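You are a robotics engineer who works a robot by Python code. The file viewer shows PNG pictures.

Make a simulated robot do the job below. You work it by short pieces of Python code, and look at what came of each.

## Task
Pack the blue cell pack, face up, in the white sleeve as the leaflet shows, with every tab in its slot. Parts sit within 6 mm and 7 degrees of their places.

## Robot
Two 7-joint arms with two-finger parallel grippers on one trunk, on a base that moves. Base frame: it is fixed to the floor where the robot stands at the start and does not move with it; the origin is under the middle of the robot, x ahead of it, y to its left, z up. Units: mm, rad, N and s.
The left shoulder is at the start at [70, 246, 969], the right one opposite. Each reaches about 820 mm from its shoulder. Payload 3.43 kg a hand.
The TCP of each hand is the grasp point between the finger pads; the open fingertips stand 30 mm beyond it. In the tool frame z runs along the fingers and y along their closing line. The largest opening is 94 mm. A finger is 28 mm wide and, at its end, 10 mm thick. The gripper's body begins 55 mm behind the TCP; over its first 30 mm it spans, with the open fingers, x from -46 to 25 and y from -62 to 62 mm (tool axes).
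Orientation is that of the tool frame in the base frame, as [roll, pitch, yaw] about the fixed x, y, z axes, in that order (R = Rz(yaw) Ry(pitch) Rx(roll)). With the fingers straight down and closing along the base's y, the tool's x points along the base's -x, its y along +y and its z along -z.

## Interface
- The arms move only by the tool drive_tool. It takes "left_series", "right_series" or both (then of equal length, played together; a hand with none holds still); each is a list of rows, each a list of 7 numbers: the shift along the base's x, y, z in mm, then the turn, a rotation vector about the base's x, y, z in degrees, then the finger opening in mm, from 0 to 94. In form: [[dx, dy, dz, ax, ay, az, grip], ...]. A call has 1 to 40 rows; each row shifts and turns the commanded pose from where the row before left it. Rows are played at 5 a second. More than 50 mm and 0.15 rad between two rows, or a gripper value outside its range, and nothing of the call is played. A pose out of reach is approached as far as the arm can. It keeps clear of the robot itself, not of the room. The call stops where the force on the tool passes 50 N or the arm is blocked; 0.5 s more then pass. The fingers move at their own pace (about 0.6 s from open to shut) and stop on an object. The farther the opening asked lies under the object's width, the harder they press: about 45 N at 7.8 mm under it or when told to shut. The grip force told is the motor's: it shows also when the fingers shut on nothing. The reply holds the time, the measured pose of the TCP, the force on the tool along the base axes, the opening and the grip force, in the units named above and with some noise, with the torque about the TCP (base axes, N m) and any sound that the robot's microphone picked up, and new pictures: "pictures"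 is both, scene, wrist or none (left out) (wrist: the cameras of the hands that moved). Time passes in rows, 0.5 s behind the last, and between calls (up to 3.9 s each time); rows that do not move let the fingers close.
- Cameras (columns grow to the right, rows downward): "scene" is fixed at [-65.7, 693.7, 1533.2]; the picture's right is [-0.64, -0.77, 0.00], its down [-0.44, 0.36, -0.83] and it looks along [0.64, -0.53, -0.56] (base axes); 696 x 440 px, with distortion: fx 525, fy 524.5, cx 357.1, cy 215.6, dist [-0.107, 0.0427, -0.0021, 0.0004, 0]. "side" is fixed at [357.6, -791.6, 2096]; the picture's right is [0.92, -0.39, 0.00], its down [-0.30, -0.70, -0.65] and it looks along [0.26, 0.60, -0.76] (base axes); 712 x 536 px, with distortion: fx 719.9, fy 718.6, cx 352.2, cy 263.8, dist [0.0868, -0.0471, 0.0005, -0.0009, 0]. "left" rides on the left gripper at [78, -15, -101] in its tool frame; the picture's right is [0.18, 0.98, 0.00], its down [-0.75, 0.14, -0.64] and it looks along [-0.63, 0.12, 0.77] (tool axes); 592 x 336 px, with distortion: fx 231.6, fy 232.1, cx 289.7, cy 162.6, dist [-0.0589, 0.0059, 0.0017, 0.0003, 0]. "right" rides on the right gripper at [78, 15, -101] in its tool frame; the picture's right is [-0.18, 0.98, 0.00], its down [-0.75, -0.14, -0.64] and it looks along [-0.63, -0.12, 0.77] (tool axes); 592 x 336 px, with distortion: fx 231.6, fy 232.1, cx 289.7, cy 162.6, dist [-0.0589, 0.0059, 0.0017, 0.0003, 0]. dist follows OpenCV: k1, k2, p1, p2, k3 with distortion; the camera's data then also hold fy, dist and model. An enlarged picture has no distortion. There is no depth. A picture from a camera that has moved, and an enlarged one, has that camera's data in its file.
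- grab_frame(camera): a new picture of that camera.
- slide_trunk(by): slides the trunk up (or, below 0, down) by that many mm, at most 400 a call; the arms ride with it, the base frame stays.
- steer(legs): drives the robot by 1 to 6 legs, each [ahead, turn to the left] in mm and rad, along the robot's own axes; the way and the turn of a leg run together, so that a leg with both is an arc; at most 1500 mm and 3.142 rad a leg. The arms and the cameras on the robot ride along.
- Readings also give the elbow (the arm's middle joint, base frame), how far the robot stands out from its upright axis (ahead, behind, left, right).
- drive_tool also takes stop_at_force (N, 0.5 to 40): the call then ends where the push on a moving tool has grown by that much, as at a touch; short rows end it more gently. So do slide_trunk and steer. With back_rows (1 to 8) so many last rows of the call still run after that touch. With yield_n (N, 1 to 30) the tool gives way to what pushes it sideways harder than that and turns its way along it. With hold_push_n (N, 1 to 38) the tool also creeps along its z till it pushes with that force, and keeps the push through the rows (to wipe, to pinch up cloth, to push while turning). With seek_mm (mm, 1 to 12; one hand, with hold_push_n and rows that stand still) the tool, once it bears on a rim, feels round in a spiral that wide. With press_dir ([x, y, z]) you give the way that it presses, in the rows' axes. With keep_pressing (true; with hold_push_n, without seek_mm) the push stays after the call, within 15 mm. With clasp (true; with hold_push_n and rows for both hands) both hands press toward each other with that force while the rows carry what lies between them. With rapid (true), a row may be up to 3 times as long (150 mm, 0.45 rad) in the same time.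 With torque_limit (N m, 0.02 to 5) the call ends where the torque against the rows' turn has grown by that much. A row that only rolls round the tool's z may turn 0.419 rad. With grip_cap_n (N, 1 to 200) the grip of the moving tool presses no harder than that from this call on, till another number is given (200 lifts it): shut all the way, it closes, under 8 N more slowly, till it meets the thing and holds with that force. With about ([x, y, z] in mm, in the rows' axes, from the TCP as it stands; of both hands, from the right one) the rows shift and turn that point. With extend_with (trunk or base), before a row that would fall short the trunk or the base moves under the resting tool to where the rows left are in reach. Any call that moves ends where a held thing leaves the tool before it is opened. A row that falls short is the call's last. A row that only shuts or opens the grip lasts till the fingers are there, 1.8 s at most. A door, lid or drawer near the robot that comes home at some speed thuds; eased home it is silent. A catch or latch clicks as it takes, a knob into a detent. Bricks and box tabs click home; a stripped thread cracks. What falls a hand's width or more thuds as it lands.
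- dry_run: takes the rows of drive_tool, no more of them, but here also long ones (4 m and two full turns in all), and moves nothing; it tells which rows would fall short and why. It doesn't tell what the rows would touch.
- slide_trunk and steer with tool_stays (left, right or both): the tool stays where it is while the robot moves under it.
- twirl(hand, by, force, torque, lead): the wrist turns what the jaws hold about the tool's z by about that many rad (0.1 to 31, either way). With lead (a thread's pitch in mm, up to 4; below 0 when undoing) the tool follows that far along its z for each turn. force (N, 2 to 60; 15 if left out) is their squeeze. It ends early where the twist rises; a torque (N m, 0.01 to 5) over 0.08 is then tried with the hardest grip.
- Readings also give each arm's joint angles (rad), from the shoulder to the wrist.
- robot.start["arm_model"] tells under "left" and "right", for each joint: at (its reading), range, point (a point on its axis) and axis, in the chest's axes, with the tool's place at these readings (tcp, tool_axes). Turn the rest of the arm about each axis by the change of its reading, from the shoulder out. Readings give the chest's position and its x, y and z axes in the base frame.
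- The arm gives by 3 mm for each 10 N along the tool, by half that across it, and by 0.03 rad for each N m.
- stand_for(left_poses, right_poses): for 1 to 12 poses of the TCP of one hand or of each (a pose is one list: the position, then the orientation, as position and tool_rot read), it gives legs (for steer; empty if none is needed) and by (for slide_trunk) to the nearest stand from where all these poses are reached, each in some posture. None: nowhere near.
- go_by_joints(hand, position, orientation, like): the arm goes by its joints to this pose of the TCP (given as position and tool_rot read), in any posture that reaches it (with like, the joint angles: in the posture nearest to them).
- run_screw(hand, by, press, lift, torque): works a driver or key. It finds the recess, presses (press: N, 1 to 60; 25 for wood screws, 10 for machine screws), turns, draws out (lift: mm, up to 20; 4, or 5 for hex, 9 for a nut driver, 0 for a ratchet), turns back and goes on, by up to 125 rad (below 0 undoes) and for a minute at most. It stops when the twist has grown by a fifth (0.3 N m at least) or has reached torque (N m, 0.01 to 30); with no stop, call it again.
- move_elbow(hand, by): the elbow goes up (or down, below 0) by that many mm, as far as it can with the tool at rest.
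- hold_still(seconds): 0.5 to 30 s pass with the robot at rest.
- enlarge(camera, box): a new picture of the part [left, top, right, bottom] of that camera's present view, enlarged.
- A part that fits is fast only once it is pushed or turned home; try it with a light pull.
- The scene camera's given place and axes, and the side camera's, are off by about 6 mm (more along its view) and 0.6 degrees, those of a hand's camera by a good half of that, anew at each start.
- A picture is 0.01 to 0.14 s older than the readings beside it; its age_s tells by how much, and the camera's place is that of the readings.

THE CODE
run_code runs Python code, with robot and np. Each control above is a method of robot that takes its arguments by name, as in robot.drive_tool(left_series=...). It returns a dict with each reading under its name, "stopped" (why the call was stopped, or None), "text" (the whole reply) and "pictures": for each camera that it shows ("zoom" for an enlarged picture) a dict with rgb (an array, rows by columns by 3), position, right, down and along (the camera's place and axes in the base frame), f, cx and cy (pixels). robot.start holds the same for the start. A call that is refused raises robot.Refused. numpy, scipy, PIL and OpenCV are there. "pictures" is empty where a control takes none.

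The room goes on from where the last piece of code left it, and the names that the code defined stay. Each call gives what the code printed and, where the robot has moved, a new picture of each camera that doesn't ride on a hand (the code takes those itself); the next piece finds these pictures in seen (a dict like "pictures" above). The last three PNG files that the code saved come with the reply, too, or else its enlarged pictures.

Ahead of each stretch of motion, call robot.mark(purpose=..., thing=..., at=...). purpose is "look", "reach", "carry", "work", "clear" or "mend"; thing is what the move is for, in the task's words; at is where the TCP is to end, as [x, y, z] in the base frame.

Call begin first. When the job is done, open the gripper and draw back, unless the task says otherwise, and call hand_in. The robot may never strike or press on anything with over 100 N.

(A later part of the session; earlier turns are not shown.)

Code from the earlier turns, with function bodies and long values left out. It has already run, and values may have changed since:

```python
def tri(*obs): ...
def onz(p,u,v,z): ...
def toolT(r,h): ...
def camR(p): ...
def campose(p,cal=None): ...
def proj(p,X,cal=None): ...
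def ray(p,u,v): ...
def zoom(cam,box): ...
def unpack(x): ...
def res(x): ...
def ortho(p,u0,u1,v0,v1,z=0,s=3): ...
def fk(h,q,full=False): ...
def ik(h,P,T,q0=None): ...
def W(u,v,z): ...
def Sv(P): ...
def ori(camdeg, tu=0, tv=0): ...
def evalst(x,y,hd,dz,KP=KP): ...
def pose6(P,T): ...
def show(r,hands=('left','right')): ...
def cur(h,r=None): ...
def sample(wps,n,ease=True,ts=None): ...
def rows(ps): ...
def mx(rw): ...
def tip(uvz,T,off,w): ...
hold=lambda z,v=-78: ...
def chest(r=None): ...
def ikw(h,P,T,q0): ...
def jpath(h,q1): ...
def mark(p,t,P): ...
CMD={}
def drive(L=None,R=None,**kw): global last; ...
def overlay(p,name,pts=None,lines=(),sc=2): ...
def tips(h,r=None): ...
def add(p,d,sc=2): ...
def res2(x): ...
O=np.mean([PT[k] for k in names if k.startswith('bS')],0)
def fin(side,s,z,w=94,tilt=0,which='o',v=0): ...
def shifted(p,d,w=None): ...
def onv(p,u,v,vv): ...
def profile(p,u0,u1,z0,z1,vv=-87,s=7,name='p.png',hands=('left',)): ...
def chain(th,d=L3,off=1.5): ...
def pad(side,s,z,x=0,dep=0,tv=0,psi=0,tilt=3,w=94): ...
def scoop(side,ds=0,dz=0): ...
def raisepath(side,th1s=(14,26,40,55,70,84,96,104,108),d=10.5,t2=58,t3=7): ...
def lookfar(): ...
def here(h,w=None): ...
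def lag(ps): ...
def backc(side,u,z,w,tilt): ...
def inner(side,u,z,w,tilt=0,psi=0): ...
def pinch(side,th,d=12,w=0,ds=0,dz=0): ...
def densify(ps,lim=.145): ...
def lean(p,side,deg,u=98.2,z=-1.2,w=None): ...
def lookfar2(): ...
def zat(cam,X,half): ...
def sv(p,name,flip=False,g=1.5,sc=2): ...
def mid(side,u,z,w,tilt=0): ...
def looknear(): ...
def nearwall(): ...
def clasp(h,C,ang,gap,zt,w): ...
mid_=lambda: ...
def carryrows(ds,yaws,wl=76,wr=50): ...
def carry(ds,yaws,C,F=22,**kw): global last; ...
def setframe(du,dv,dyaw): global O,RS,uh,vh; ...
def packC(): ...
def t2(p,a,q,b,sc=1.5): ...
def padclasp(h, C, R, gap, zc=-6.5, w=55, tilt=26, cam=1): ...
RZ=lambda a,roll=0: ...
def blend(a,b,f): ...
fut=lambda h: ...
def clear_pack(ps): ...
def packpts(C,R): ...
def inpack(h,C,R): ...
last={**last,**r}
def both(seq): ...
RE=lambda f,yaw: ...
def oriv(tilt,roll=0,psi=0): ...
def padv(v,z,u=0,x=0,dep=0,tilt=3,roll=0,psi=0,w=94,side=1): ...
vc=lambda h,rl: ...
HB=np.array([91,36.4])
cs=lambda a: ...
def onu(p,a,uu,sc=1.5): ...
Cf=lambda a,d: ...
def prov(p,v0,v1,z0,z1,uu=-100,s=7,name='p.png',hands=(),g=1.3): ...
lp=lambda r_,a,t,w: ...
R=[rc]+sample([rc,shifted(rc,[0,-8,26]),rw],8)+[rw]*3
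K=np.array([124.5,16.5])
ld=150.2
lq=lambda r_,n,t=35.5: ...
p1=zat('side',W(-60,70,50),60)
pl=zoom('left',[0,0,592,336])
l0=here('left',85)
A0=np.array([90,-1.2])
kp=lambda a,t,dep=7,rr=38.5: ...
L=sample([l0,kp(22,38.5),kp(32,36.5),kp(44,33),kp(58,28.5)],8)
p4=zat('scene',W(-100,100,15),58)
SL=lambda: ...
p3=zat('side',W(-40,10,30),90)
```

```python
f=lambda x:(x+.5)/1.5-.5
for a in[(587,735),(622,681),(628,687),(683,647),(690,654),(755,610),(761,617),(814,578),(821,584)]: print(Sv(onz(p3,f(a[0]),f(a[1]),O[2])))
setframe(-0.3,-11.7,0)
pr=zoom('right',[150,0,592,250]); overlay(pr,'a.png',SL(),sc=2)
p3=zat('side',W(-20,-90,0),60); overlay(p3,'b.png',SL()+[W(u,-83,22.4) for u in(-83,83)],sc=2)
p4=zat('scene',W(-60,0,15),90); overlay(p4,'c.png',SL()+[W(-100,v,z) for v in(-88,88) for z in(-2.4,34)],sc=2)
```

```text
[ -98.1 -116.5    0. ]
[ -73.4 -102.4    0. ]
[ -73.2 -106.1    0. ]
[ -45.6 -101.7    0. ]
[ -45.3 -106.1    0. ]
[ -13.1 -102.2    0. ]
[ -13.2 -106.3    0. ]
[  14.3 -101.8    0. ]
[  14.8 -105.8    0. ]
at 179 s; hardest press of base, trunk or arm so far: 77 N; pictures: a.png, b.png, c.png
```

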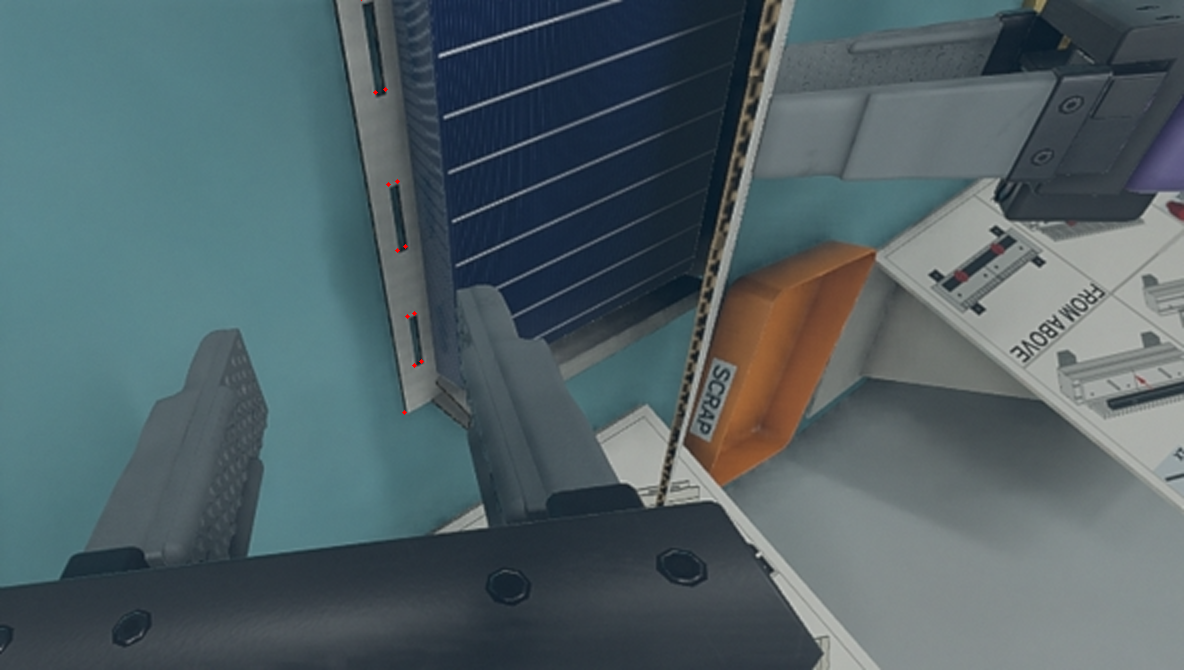

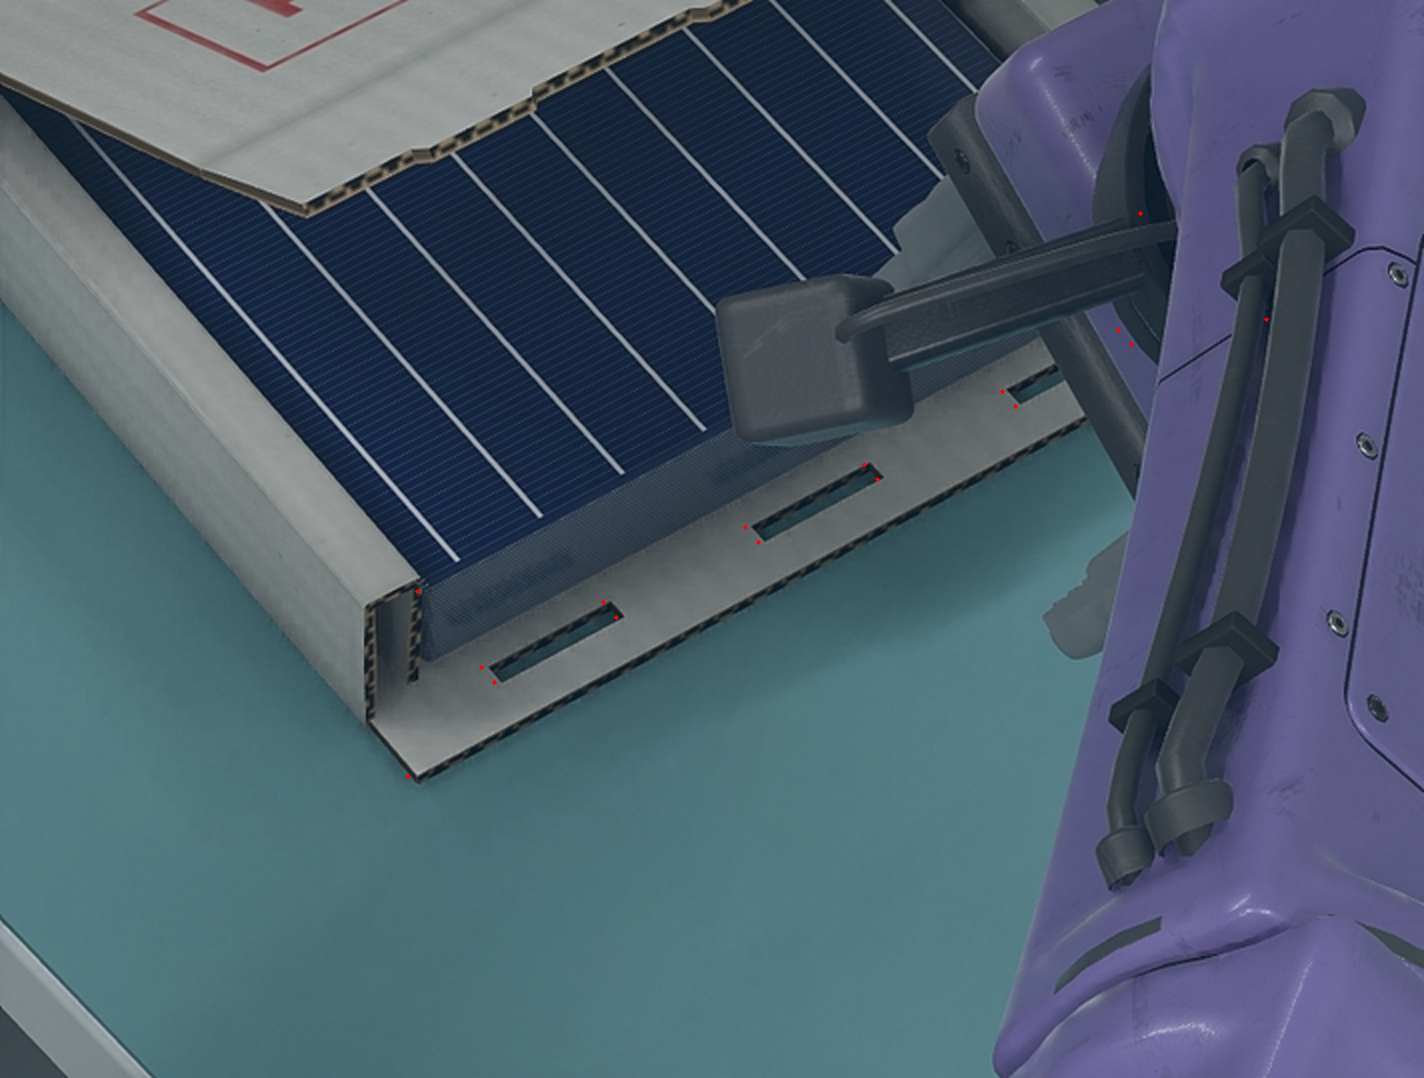

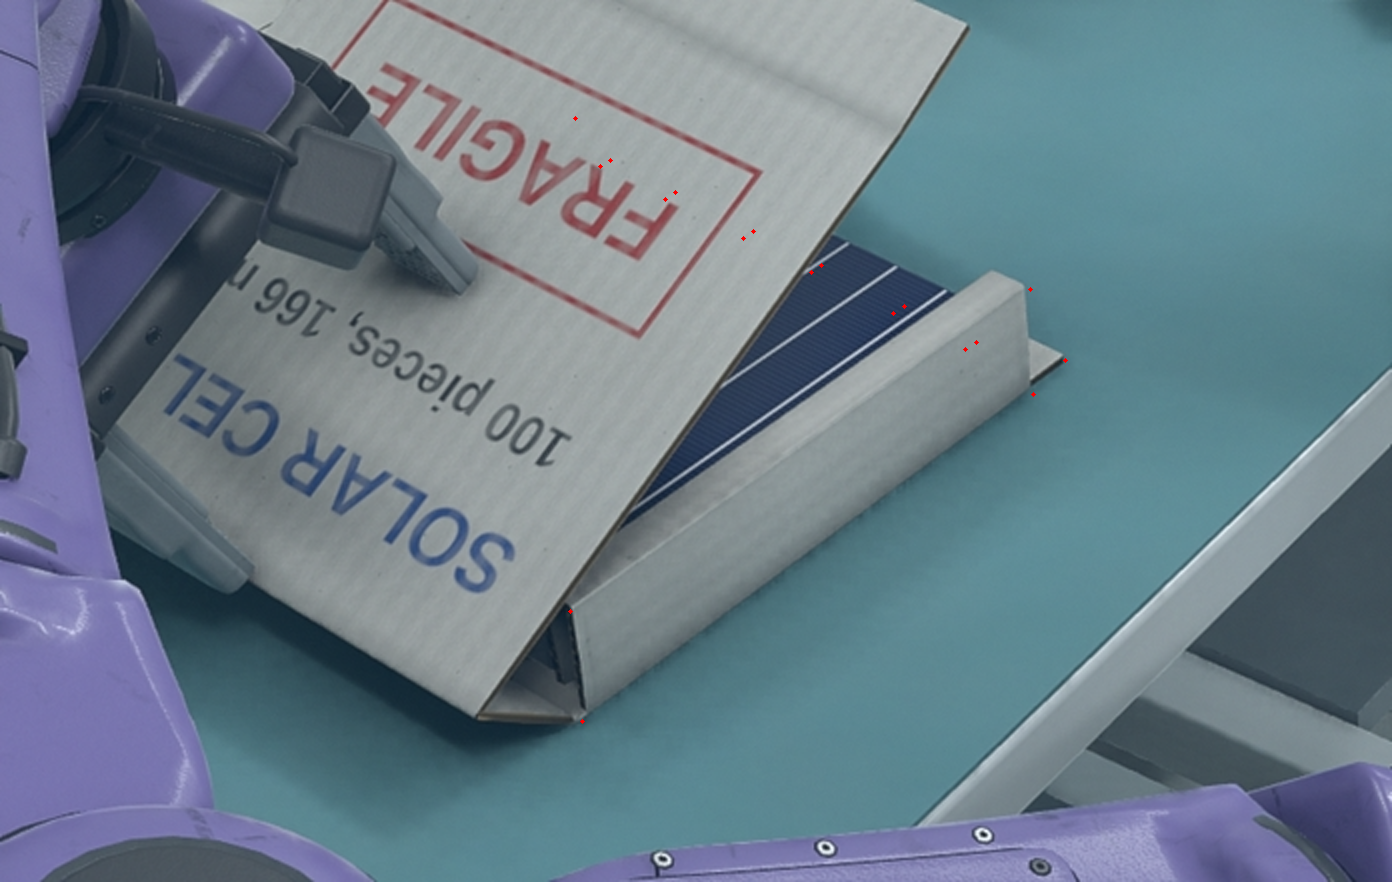

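```python
setframe(.9,-.3,0)
l0=here('left',85); r0=here('right',55)
lt=lambda v,z,t: padv(v,z,u=-.5,tilt=t,w=85,psi=.1)
rt=lambda v,z,t,w=55: padv(v,z,u=-1,tilt=t,w=w,side=-1,psi=.1)
L=sample([l0,lt(124,25,34),lt(130,17.5,39),lt(128.5,8.5,42)],11)
R=sample([r0,rt(-135,28,34),rt(-96,12,36),rt(-92.3,6,36)],9)+[rt(-92.3,1,36),rt(-92.3,-3.5,36)]
print(len(L),len(R),mx(rows(L)),mx(rows(R)),robot.dry_run(left_series=rows(L),right_series=rows(R))['text'])
mark('mend','white sleeve: hold the front lip, hook the back wall',R[-1][0])
r=drive(L,R)
print([Sv(t) for t in tips('left')][:2],[Sv(t) for t in tips('right')][:2])
p4=zat('scene',W(-100,100,15),58); prov(p4,40,150,-15,75,uu=-99.5,name='a.png',s=8,hands=('left',))
pr=zoom('right',[0,0,592,336]); overlay(pr,'b.png',SL(),sc=2)
p3=zat('side',W(-40,10,30),90); overlay(p3,'c.png',SL()+[W(u,-83,22.4) for u in(-83,83)],sc=1.5)
```

```text
12 12 (np.float64(4.5), np.float64(0.03)) (np.float64(17.7), np.float64(0.019)) every row is in reach
stopped: None t 181.6
left uvz [ -1.1 117.6  59.7] F [-0.6  0.2  1.8] M [-0.1, -0.06, -0.01] w 86.0 g 0.0 q [2.32, 1.33, 0.95, 1.76, -0.25, -1.59, 0.87]
right uvz [ -0.2 -91.4  44.4] F [ 0.6 -1.6 18.7] M [-0.26, -0.07, 0.13] w 54.1 g 0.1 q [2.23, 0.22, 0.99, 1.53, -0.13, -0.93, 0.91]
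>> ["left joints allow a turn about the tool's z of: [4.014, -3.142]", "right joints allow a turn about the tool's z of: [2.618, -4.712]", 'hardest press of base, trunk or arm so far: 77 N', 'stops so far: 1']
[array([-14.4, 129.4,   8.6]), array([-14.7,  65.6,  66.2])] [array([-13.7, -51.9,  36. ]), array([-13.2, -95.6,   4.1])]
at 182 s; hardest press of base, trunk or arm so far: 77 N; pictures: scene, side, a.png, b.png, c.png
```

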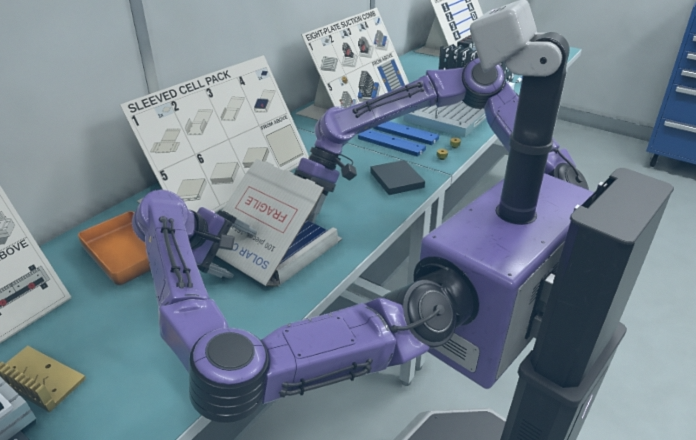

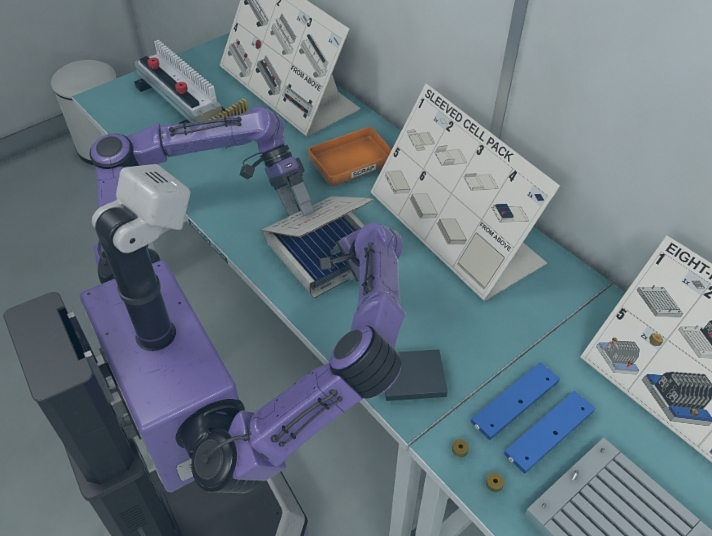

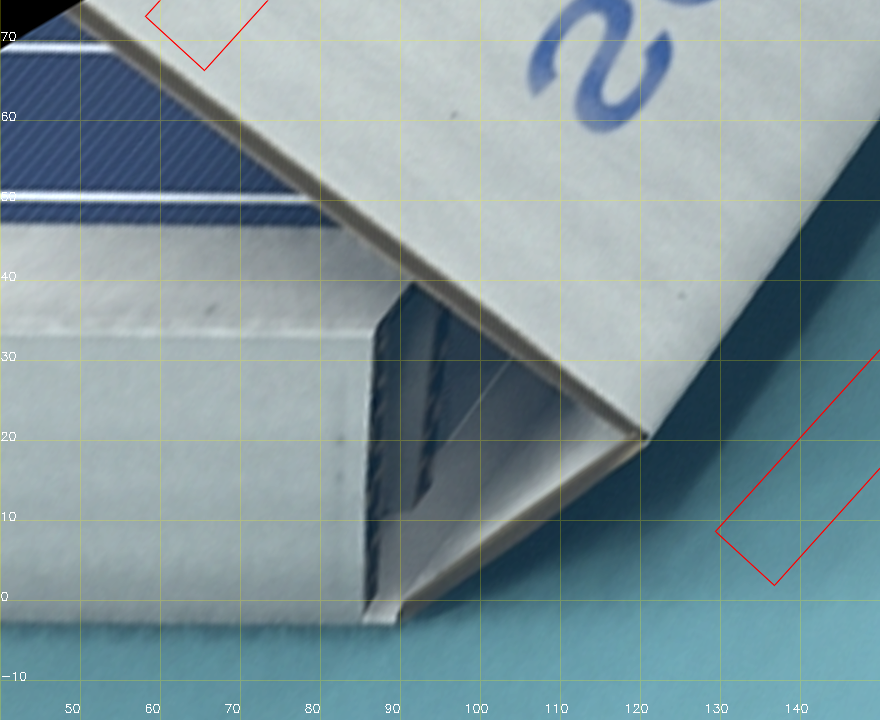

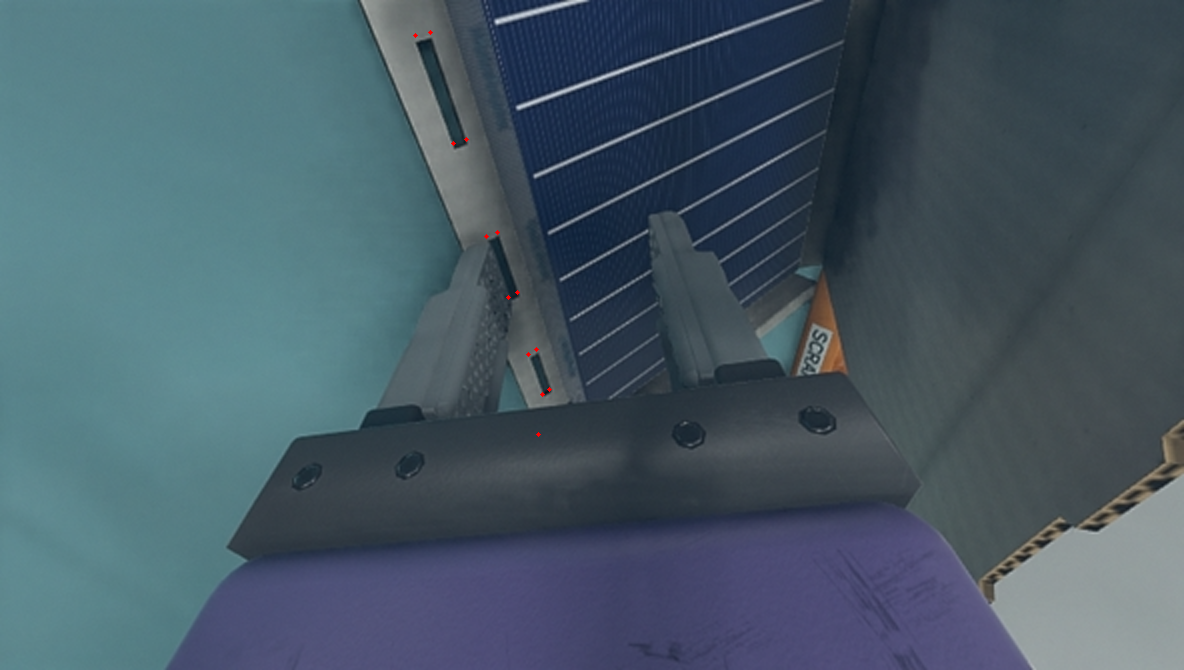

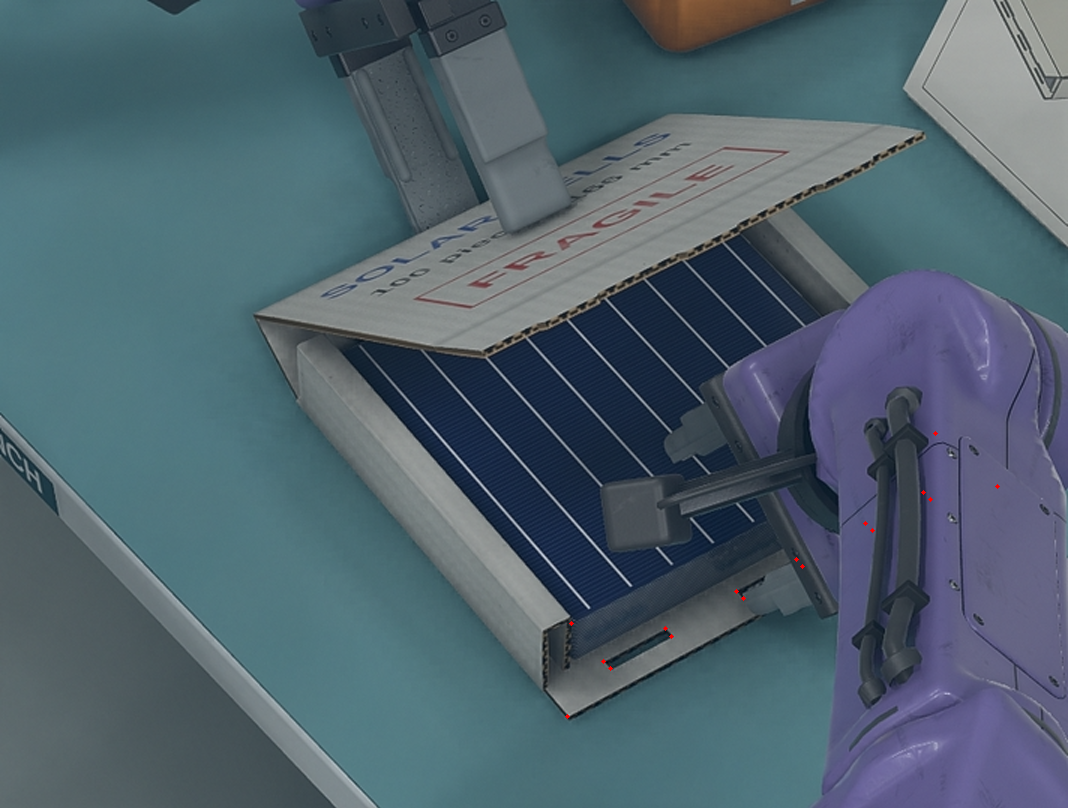

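```python
l0=here('left',85)
wt=lambda a,t,rr=29: lt(*(A0+rr*cs(a)+1.2*cs(a-90)),t)
L=sample([l0,lt(115.5,13.5,43),wt(46,43),wt(60,42.5),wt(75,42),wt(88,41.5),wt(100,41)],12)
print(mx(rows(L)),robot.dry_run(left_series=rows(L))['text'])
mark('work','white sleeve: raise the back wall',L[-1][0])
r=drive(L)
print([Sv(t) for t in tips('left')][:2],[Sv(t) for t in tips('right')][:2])
p4=zat('scene',W(-100,80,25),58); prov(p4,20,130,-15,85,uu=-100,name='a.png',s=8,hands=('left',))
pr=zoom('right',[0,0,592,336]); overlay(pr,'b.png',SL(),sc=2)
p3=zat('side',W(-40,0,50),90); overlay(p3,'c.png',SL()+[W(u,-83,22.4) for u in(-83,83)],sc=1.5)
```

```text
(np.float64(5.8), np.float64(0.008)) every row is in reach
stopped: None t 184.4
left uvz [ 0.9 78.8 78.5] F [-2.8 13.8 -0.7] M [0.66, 0.12, -0.01] w 84.9 g 5.5 q [2.36, 1.23, 0.96, 1.79, -0.26, -1.53, 0.97]
right uvz [ -0.2 -91.1  44.4] F [ 0.7 -3.7 17.9] M [-0.39, -0.06, -0.03] w 54.2 g 0.1 q [2.24, 0.22, 0.99, 1.54, -0.13, -0.93, 0.92]
>> ["left joints allow a turn about the tool's z of: [4.189, -2.967]", 'hardest press of base, trunk or arm so far: 77 N', 'stops so far: 1']
[array([-13.1,  92.2,  28.4]), array([-12.2,  26.9,  82.6])] [array([-13.6, -51.5,  35.7]), array([-13.3, -95.5,   4.1])]
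at 184 s; hardest press of base, trunk or arm so far: 77 N; pictures: scene, side, a.png, b.png, c.png
```

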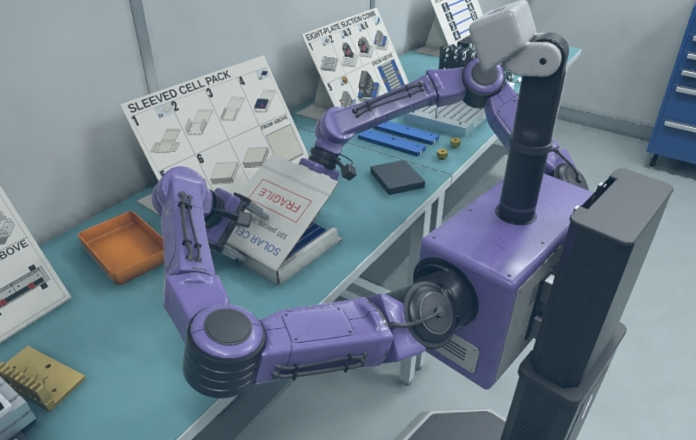

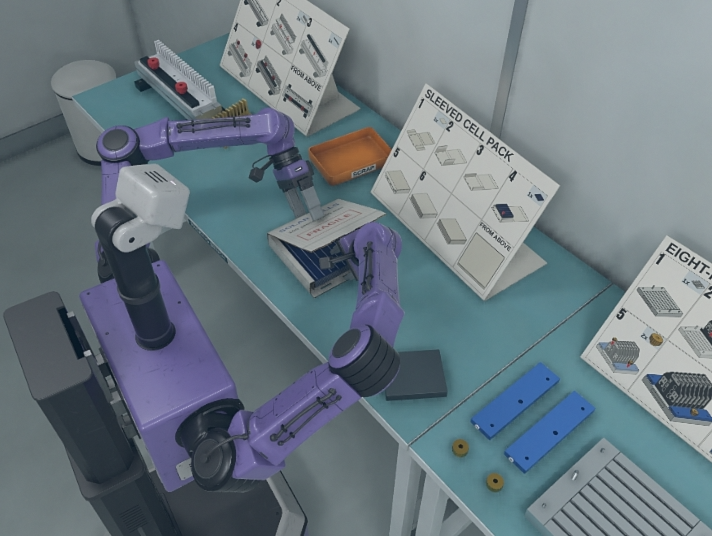

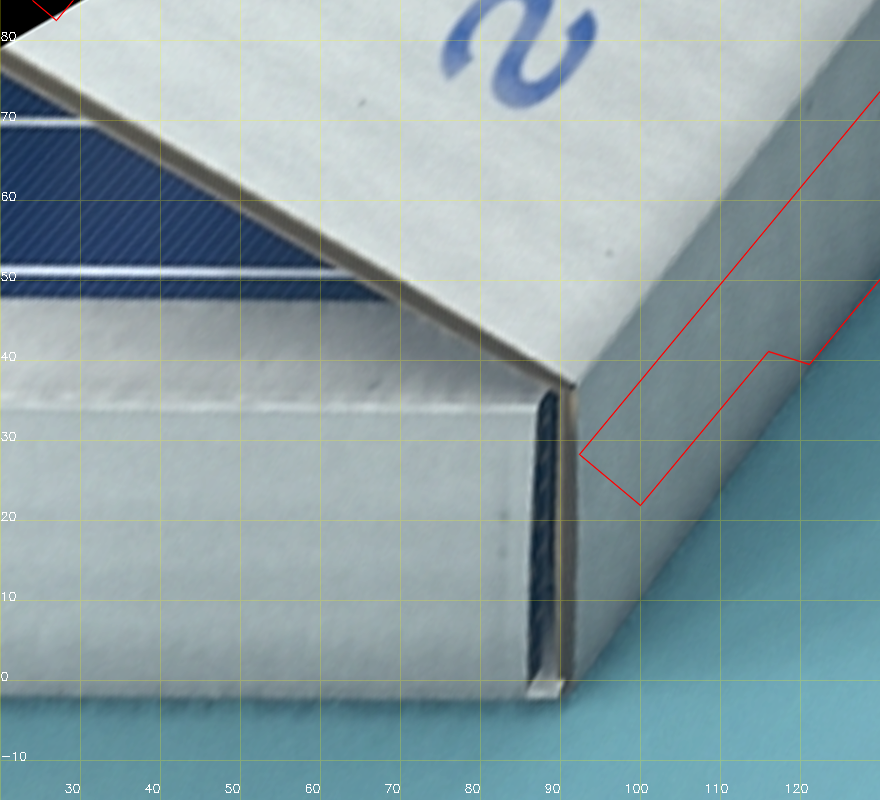

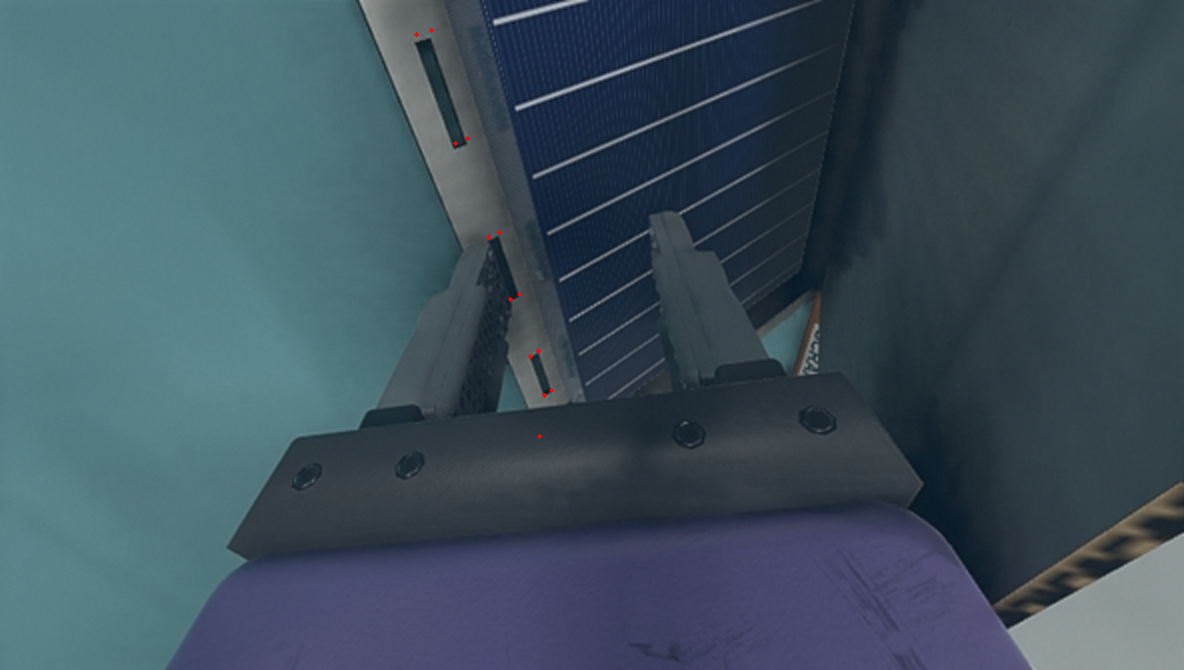

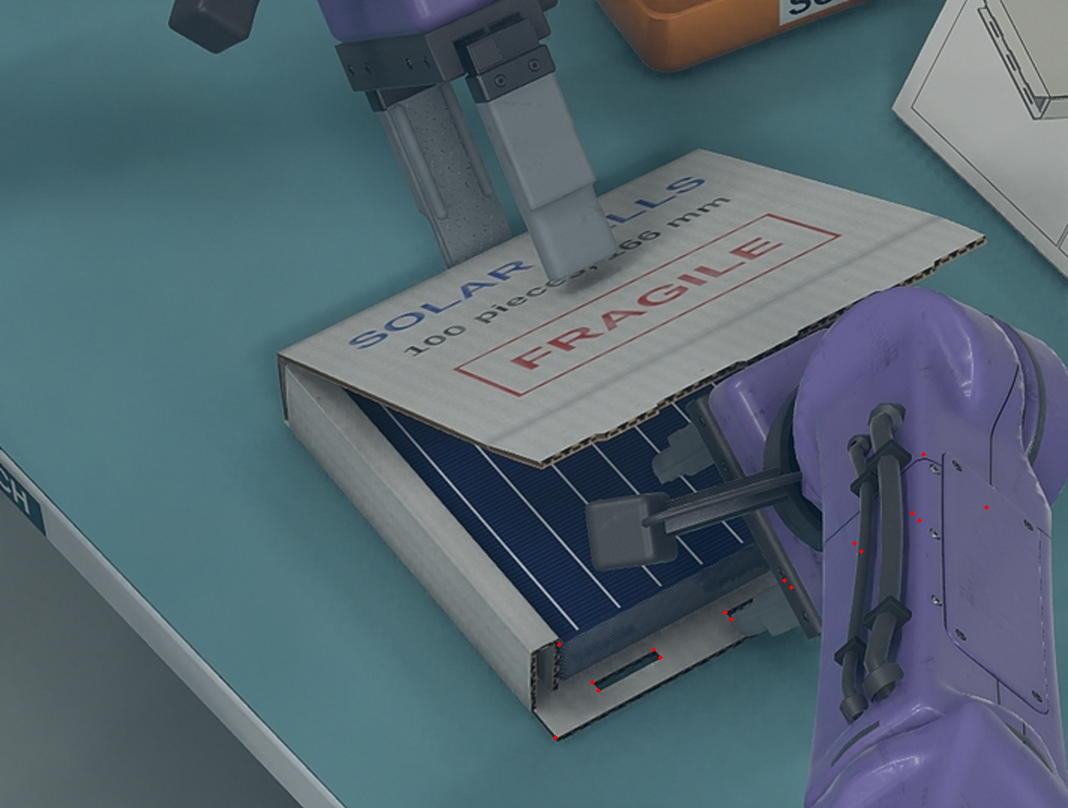

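```python
for k in range(2):
    r=robot.hold_still(seconds=1.0); last={**last,**r}; show(r)
p4=zat('scene',W(90,85,25),58); sv(p4,'a.png',g=1.1,sc=1.5)
pl=zoom('left',[0,0,592,336]); sv(pl,'b.png',g=1.2,sc=1.5)
p5=zat('scene',W(-40,-90,120),70); sv(p5,'c.png',g=1.1,sc=1.5)
```

```text
stopped: None t 185.4
left uvz [ 0.9 78.7 78.5] F [-2.6 13.5 -1.2] M [0.59, 0.09, -0.01] w 84.9 g 5.2 q [2.36, 1.23, 0.96, 1.79, -0.26, -1.53, 0.96]
right uvz [ -0.2 -91.1  44.4] F [ 0.2 -3.7 17.8] M [-0.35, -0.05, 0.0] w 54.2 g 0.0 q [2.24, 0.22, 0.99, 1.54, -0.13, -0.93, 0.92]
stopped: None t 186.4
left uvz [ 0.9 78.6 78.5] F [-2.6 11.9 -0.7] M [0.61, 0.11, 0.01] w 84.9 g 4.9 q [2.36, 1.23, 0.96, 1.79, -0.26, -1.53, 0.96]
right uvz [ -0.1 -91.1  44.4] F [ 0.9 -3.9 17.3] M [-0.38, -0.02, -0.01] w 54.2 g 0.1 q [2.24, 0.22, 0.99, 1.54, -0.13, -0.93, 0.92]
at 186 s; hardest press of base, trunk or arm so far: 77 N; pictures: scene, side, a.png, b.png, c.png
```

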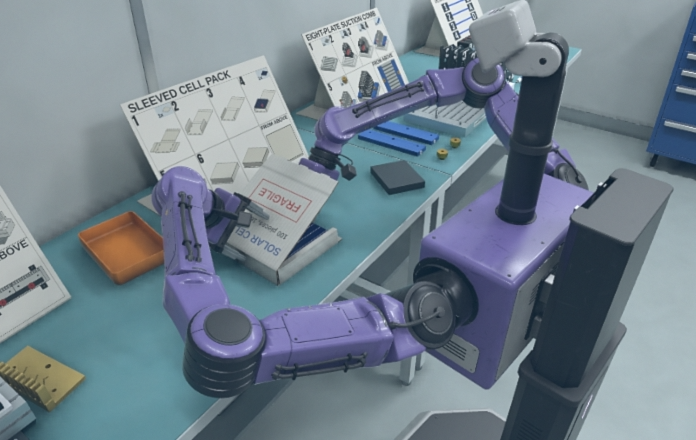

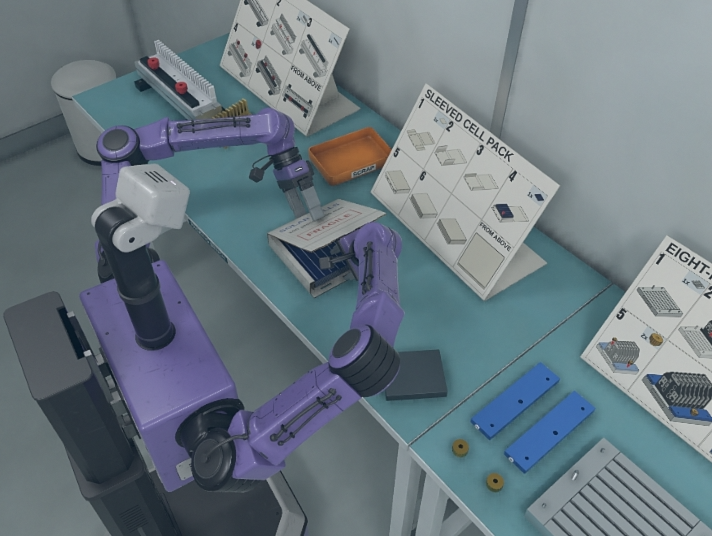

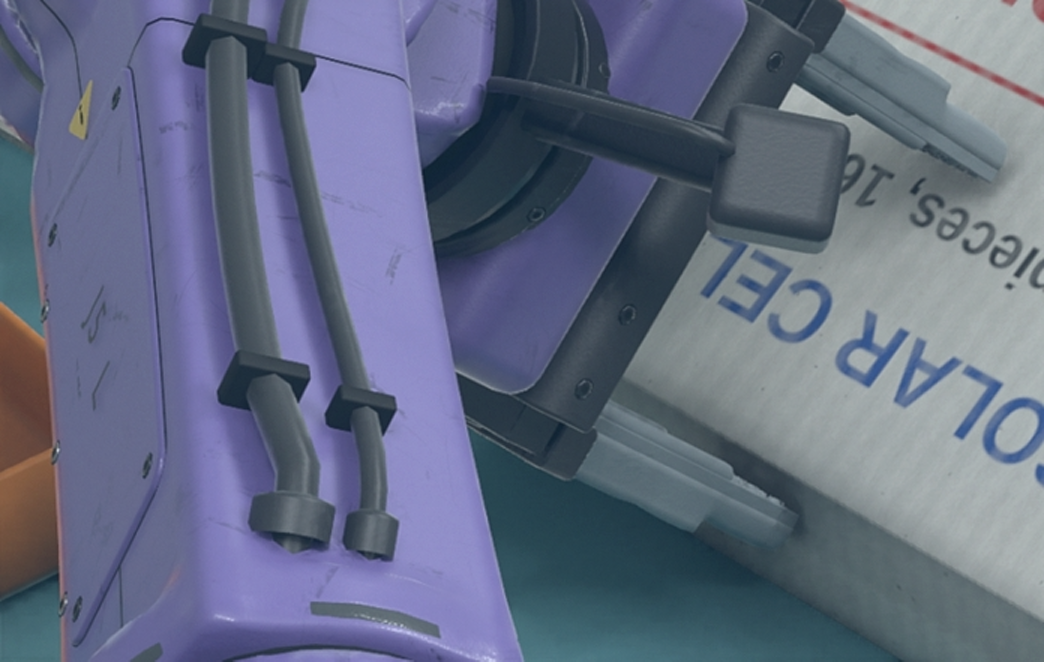

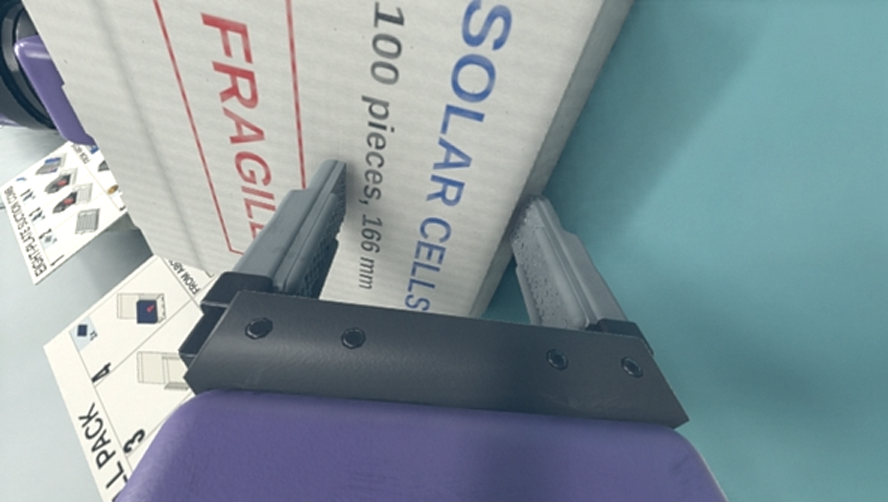

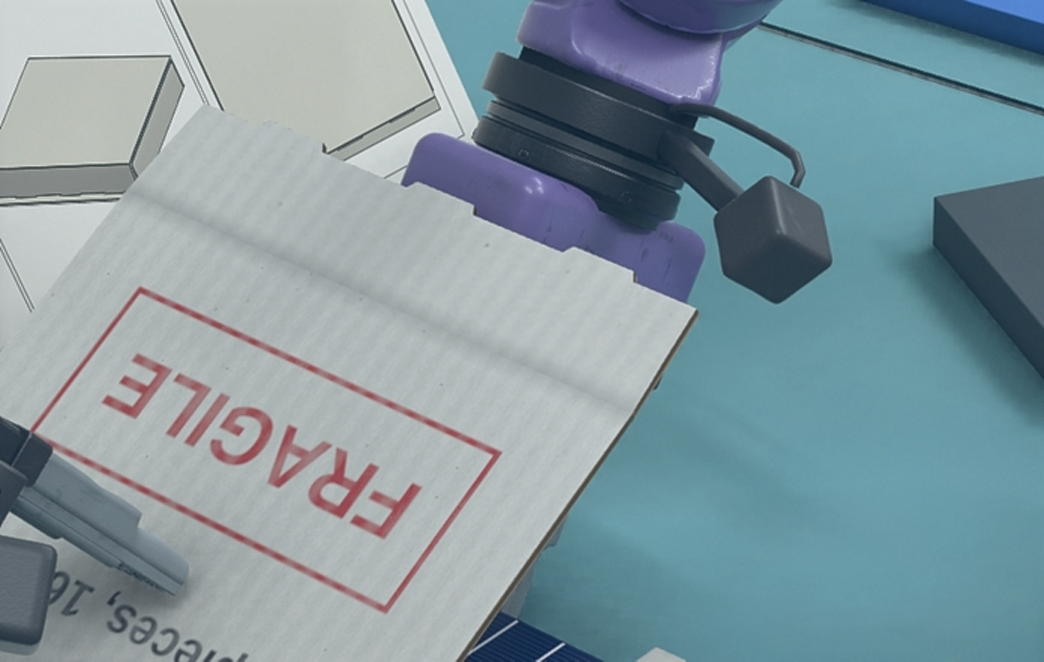

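```python
p3=zat('side',W(-20,-80,130),60); sv(p3,'a.png',g=1.2,sc=1.5)
pr=zoom('right',[400,150,592,336]); sv(pr,'b.png',g=1.8,sc=1.5)
p6=zat('scene',W(-100,-20,100),80); prov(p6,-120,100,20,170,uu=-99.5,name='c.png',s=5,hands=('left','right'))
print(onu(p5,(697,310),-96.5),onu(p5,(630,417),-99.5))
```

```text
[-96.5 -97.3 145.6] [-99.5 -65.6 127.9]
at 186 s; hardest press of base, trunk or arm so far: 77 N; pictures: a.png, b.png, c.png
```

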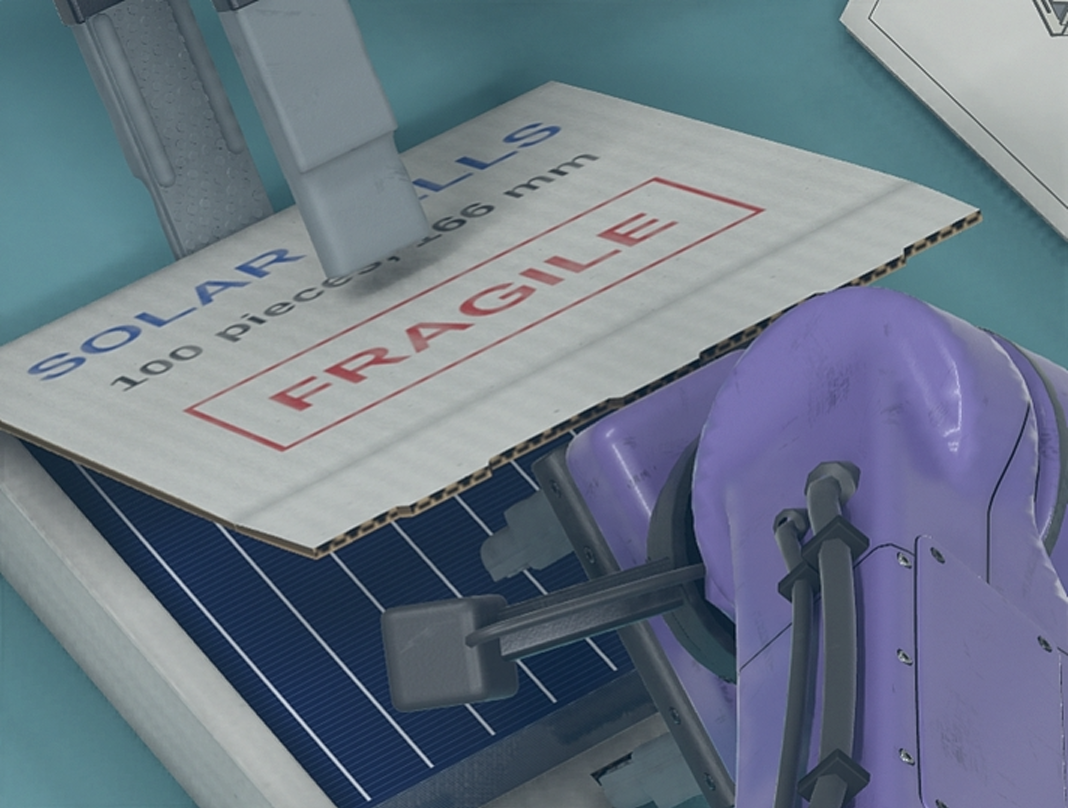

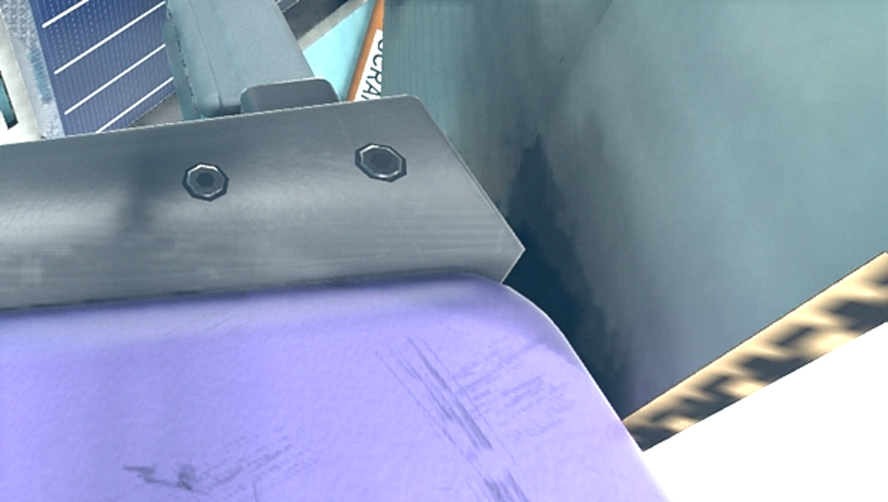

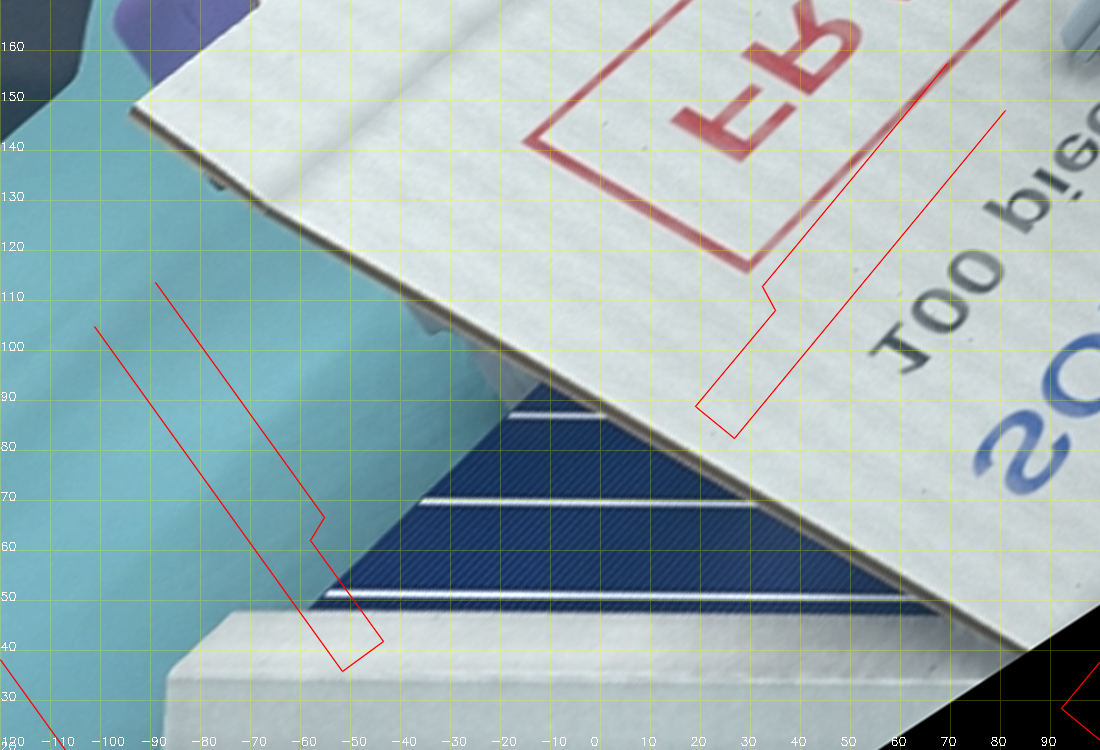

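```python
cl=CMD['left']; cr=CMD['right']
L=[cl]+[lt(84.5,27.4,41),lt(83,27.2,41),lt(83,27.2,41),lt(85,27.2,41),lt(86.8,27.2,41)]
R=[cr]*4+[rt(-93,1,36),rt(-95,7,36)]
Rw=[(-101,11,36),(-114,12.5,36),(-132,13,36),(-152,13.5,36),(-171,15,35.5),(-186,19,35),(-194,28,34),(-192,41,33),(-181,54,32),(-164,63,31),(-146,67,30.5),(-131,67,30),(-121,65,30),(-118,63,30)]
Lt=[41,40.6,39,36,32,27.5,23,19,15.7,13.4,12.3,12,12,12]
R+=[rt(*a) for a in Rw]; L+=[lt(87.4,27.2,t) for t in Lt]
print(len(L),len(R),mx(rows(L)),mx(rows(R)),robot.dry_run(left_series=rows(L),right_series=rows(R))['text'])
for a,b in zip(L[5:],R[5:]):
    ft=Sv(a[0]+a[1]@[0,-42.5,30])[1:]+[4,0]; e=np.degrees(np.arctan2(ft[1]-37.8,91-ft[0])); e=min(e,30.5)
    E=HB+183*cs(180-e)+38.5*cs(180-e-4); q=b[1].T@(W(0,*E)-b[0]); print(round(e,1),E,'edge in right tool y,z',q[1:])
```

```text
20 20 (np.float64(4.1), np.float64(0.079)) (np.float64(20.0), np.float64(0.017)) every row is in reach
30.5 [-98.4 151.1] edge in right tool y,z [ 54.4 -88.6]
30.5 [-98.4 151.1] edge in right tool y,z [ 56.9 -81.8]
30.5 [-98.4 151.1] edge in right tool y,z [ 66.6 -73. ]
30.5 [-98.4 151.1] edge in right tool y,z [ 80.8 -62. ]
29.9 [-99.5 149.2] edge in right tool y,z [ 94.7 -48.9]
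25.7 [-107.4  134.7] edge in right tool y,z [ 93.8 -30.5]
20.9 [-114.9  117.9] edge in right tool y,z [ 87.5 -10.2]
16.2 [-120.9  100.7] edge in right tool y,z [73.8 10.6]
12.1 [-125.    85.3] edge in right tool y,z [52.8 29.4]
8.7 [-127.5   72.4] edge in right tool y,z [27.6 42.8]
6.3 [-128.8   63.4] edge in right tool y,z [ 2.9 47.8]
5.2 [-129.3   59.1] edge in right tool y,z [-17.1  45.3]
4.9 [-129.4   57.9] edge in right tool y,z [-30.6  38.7]
4.9 [-129.4   57.9] edge in right tool y,z [-38.3  31.9]
4.9 [-129.4   57.9] edge in right tool y,z [-39.9  28.7]
at 186 s; hardest press of base, trunk or arm so far: 77 N; pictures: scene, side
```

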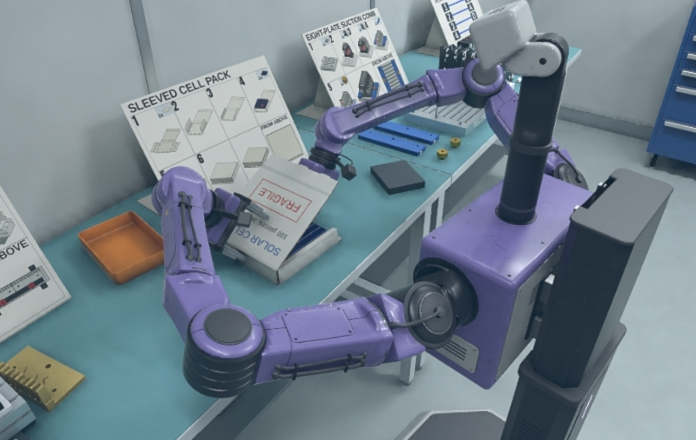

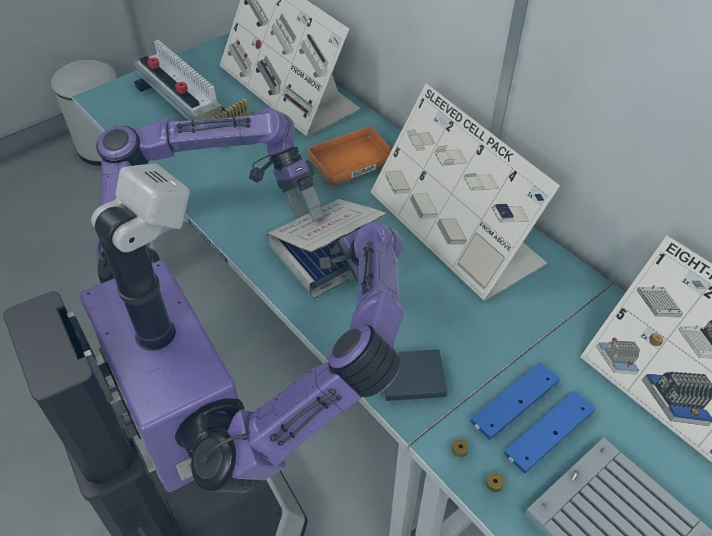

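```python
Rw=[(-101,10,36),(-114,12,36),(-132,13,36),(-152,13.5,36),(-171,15,35.5),(-186,19,35),(-194,28,34),(-192,42,33),(-181,56,32),(-164,66,31),(-146,71,30.5),(-131,72,30),(-121,70,30),(-117,67,30)]
Lt=[41,40.4,38.3,34.6,30,25,20.4,16.6,14,12.6,12,12,12,12]
R=R[:6]+[rt(*a) for a in Rw]; L=L[:6]+[lt(87.4,27.2,t) for t in Lt]
print(robot.dry_run(left_series=rows(L),right_series=rows(R))['text'])
mark('work','white sleeve: close the lid',L[-1][0])
r=drive(L,R)
print([Sv(t) for t in tips('left')][:2],[Sv(t) for t in tips('right')][:2])
p6=zat('scene',W(-100,-20,25),80); prov(p6,-140,110,-15,90,uu=-100,name='a.png',s=6,hands=('left','right'))
pr=zoom('right',[0,0,592,336]); overlay(pr,'b.png',SL(),sc=2)
p3=zat('side',W(-40,-20,30),90); overlay(p3,'c.png',SL()+[W(u,-83,22.4) for u in(-83,83)],sc=1.5)
```

```text
every row is in reach
stopped: None t 191.1
left uvz [ 1.9 54.5 65.7] F [0.1 5.5 2.2] M [0.32, 0.0, 0.01] w 84.8 g 3.1 q [2.44, 0.93, 0.9, 1.82, -0.44, -1.67, 1.27]
right uvz [  -0.6 -108.3  107.8] F [-1.   0.1 -0.8] M [0.01, -0.0, 0.01] w 55.0 g 0.0 q [2.35, 0.21, 1.0, 1.46, -0.04, -1.19, 1.05]
>> ["left joints allow a turn about the tool's z of: [5.236, -2.967]", "right joints allow a turn about the tool's z of: [2.443, -5.061]", 'hardest press of base, trunk or arm so far: 77 N', 'stops so far: 1']
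[array([-11.9,  90.1,  28. ]), array([-11.3,   7. ,  44.5])] [array([-14.1, -69.6,  95.5]), array([ -13.9, -117.2,   68. ])]
at 191 s; hardest press of base, trunk or arm so far: 77 N; pictures: scene, side, a.png, b.png, c.png
```

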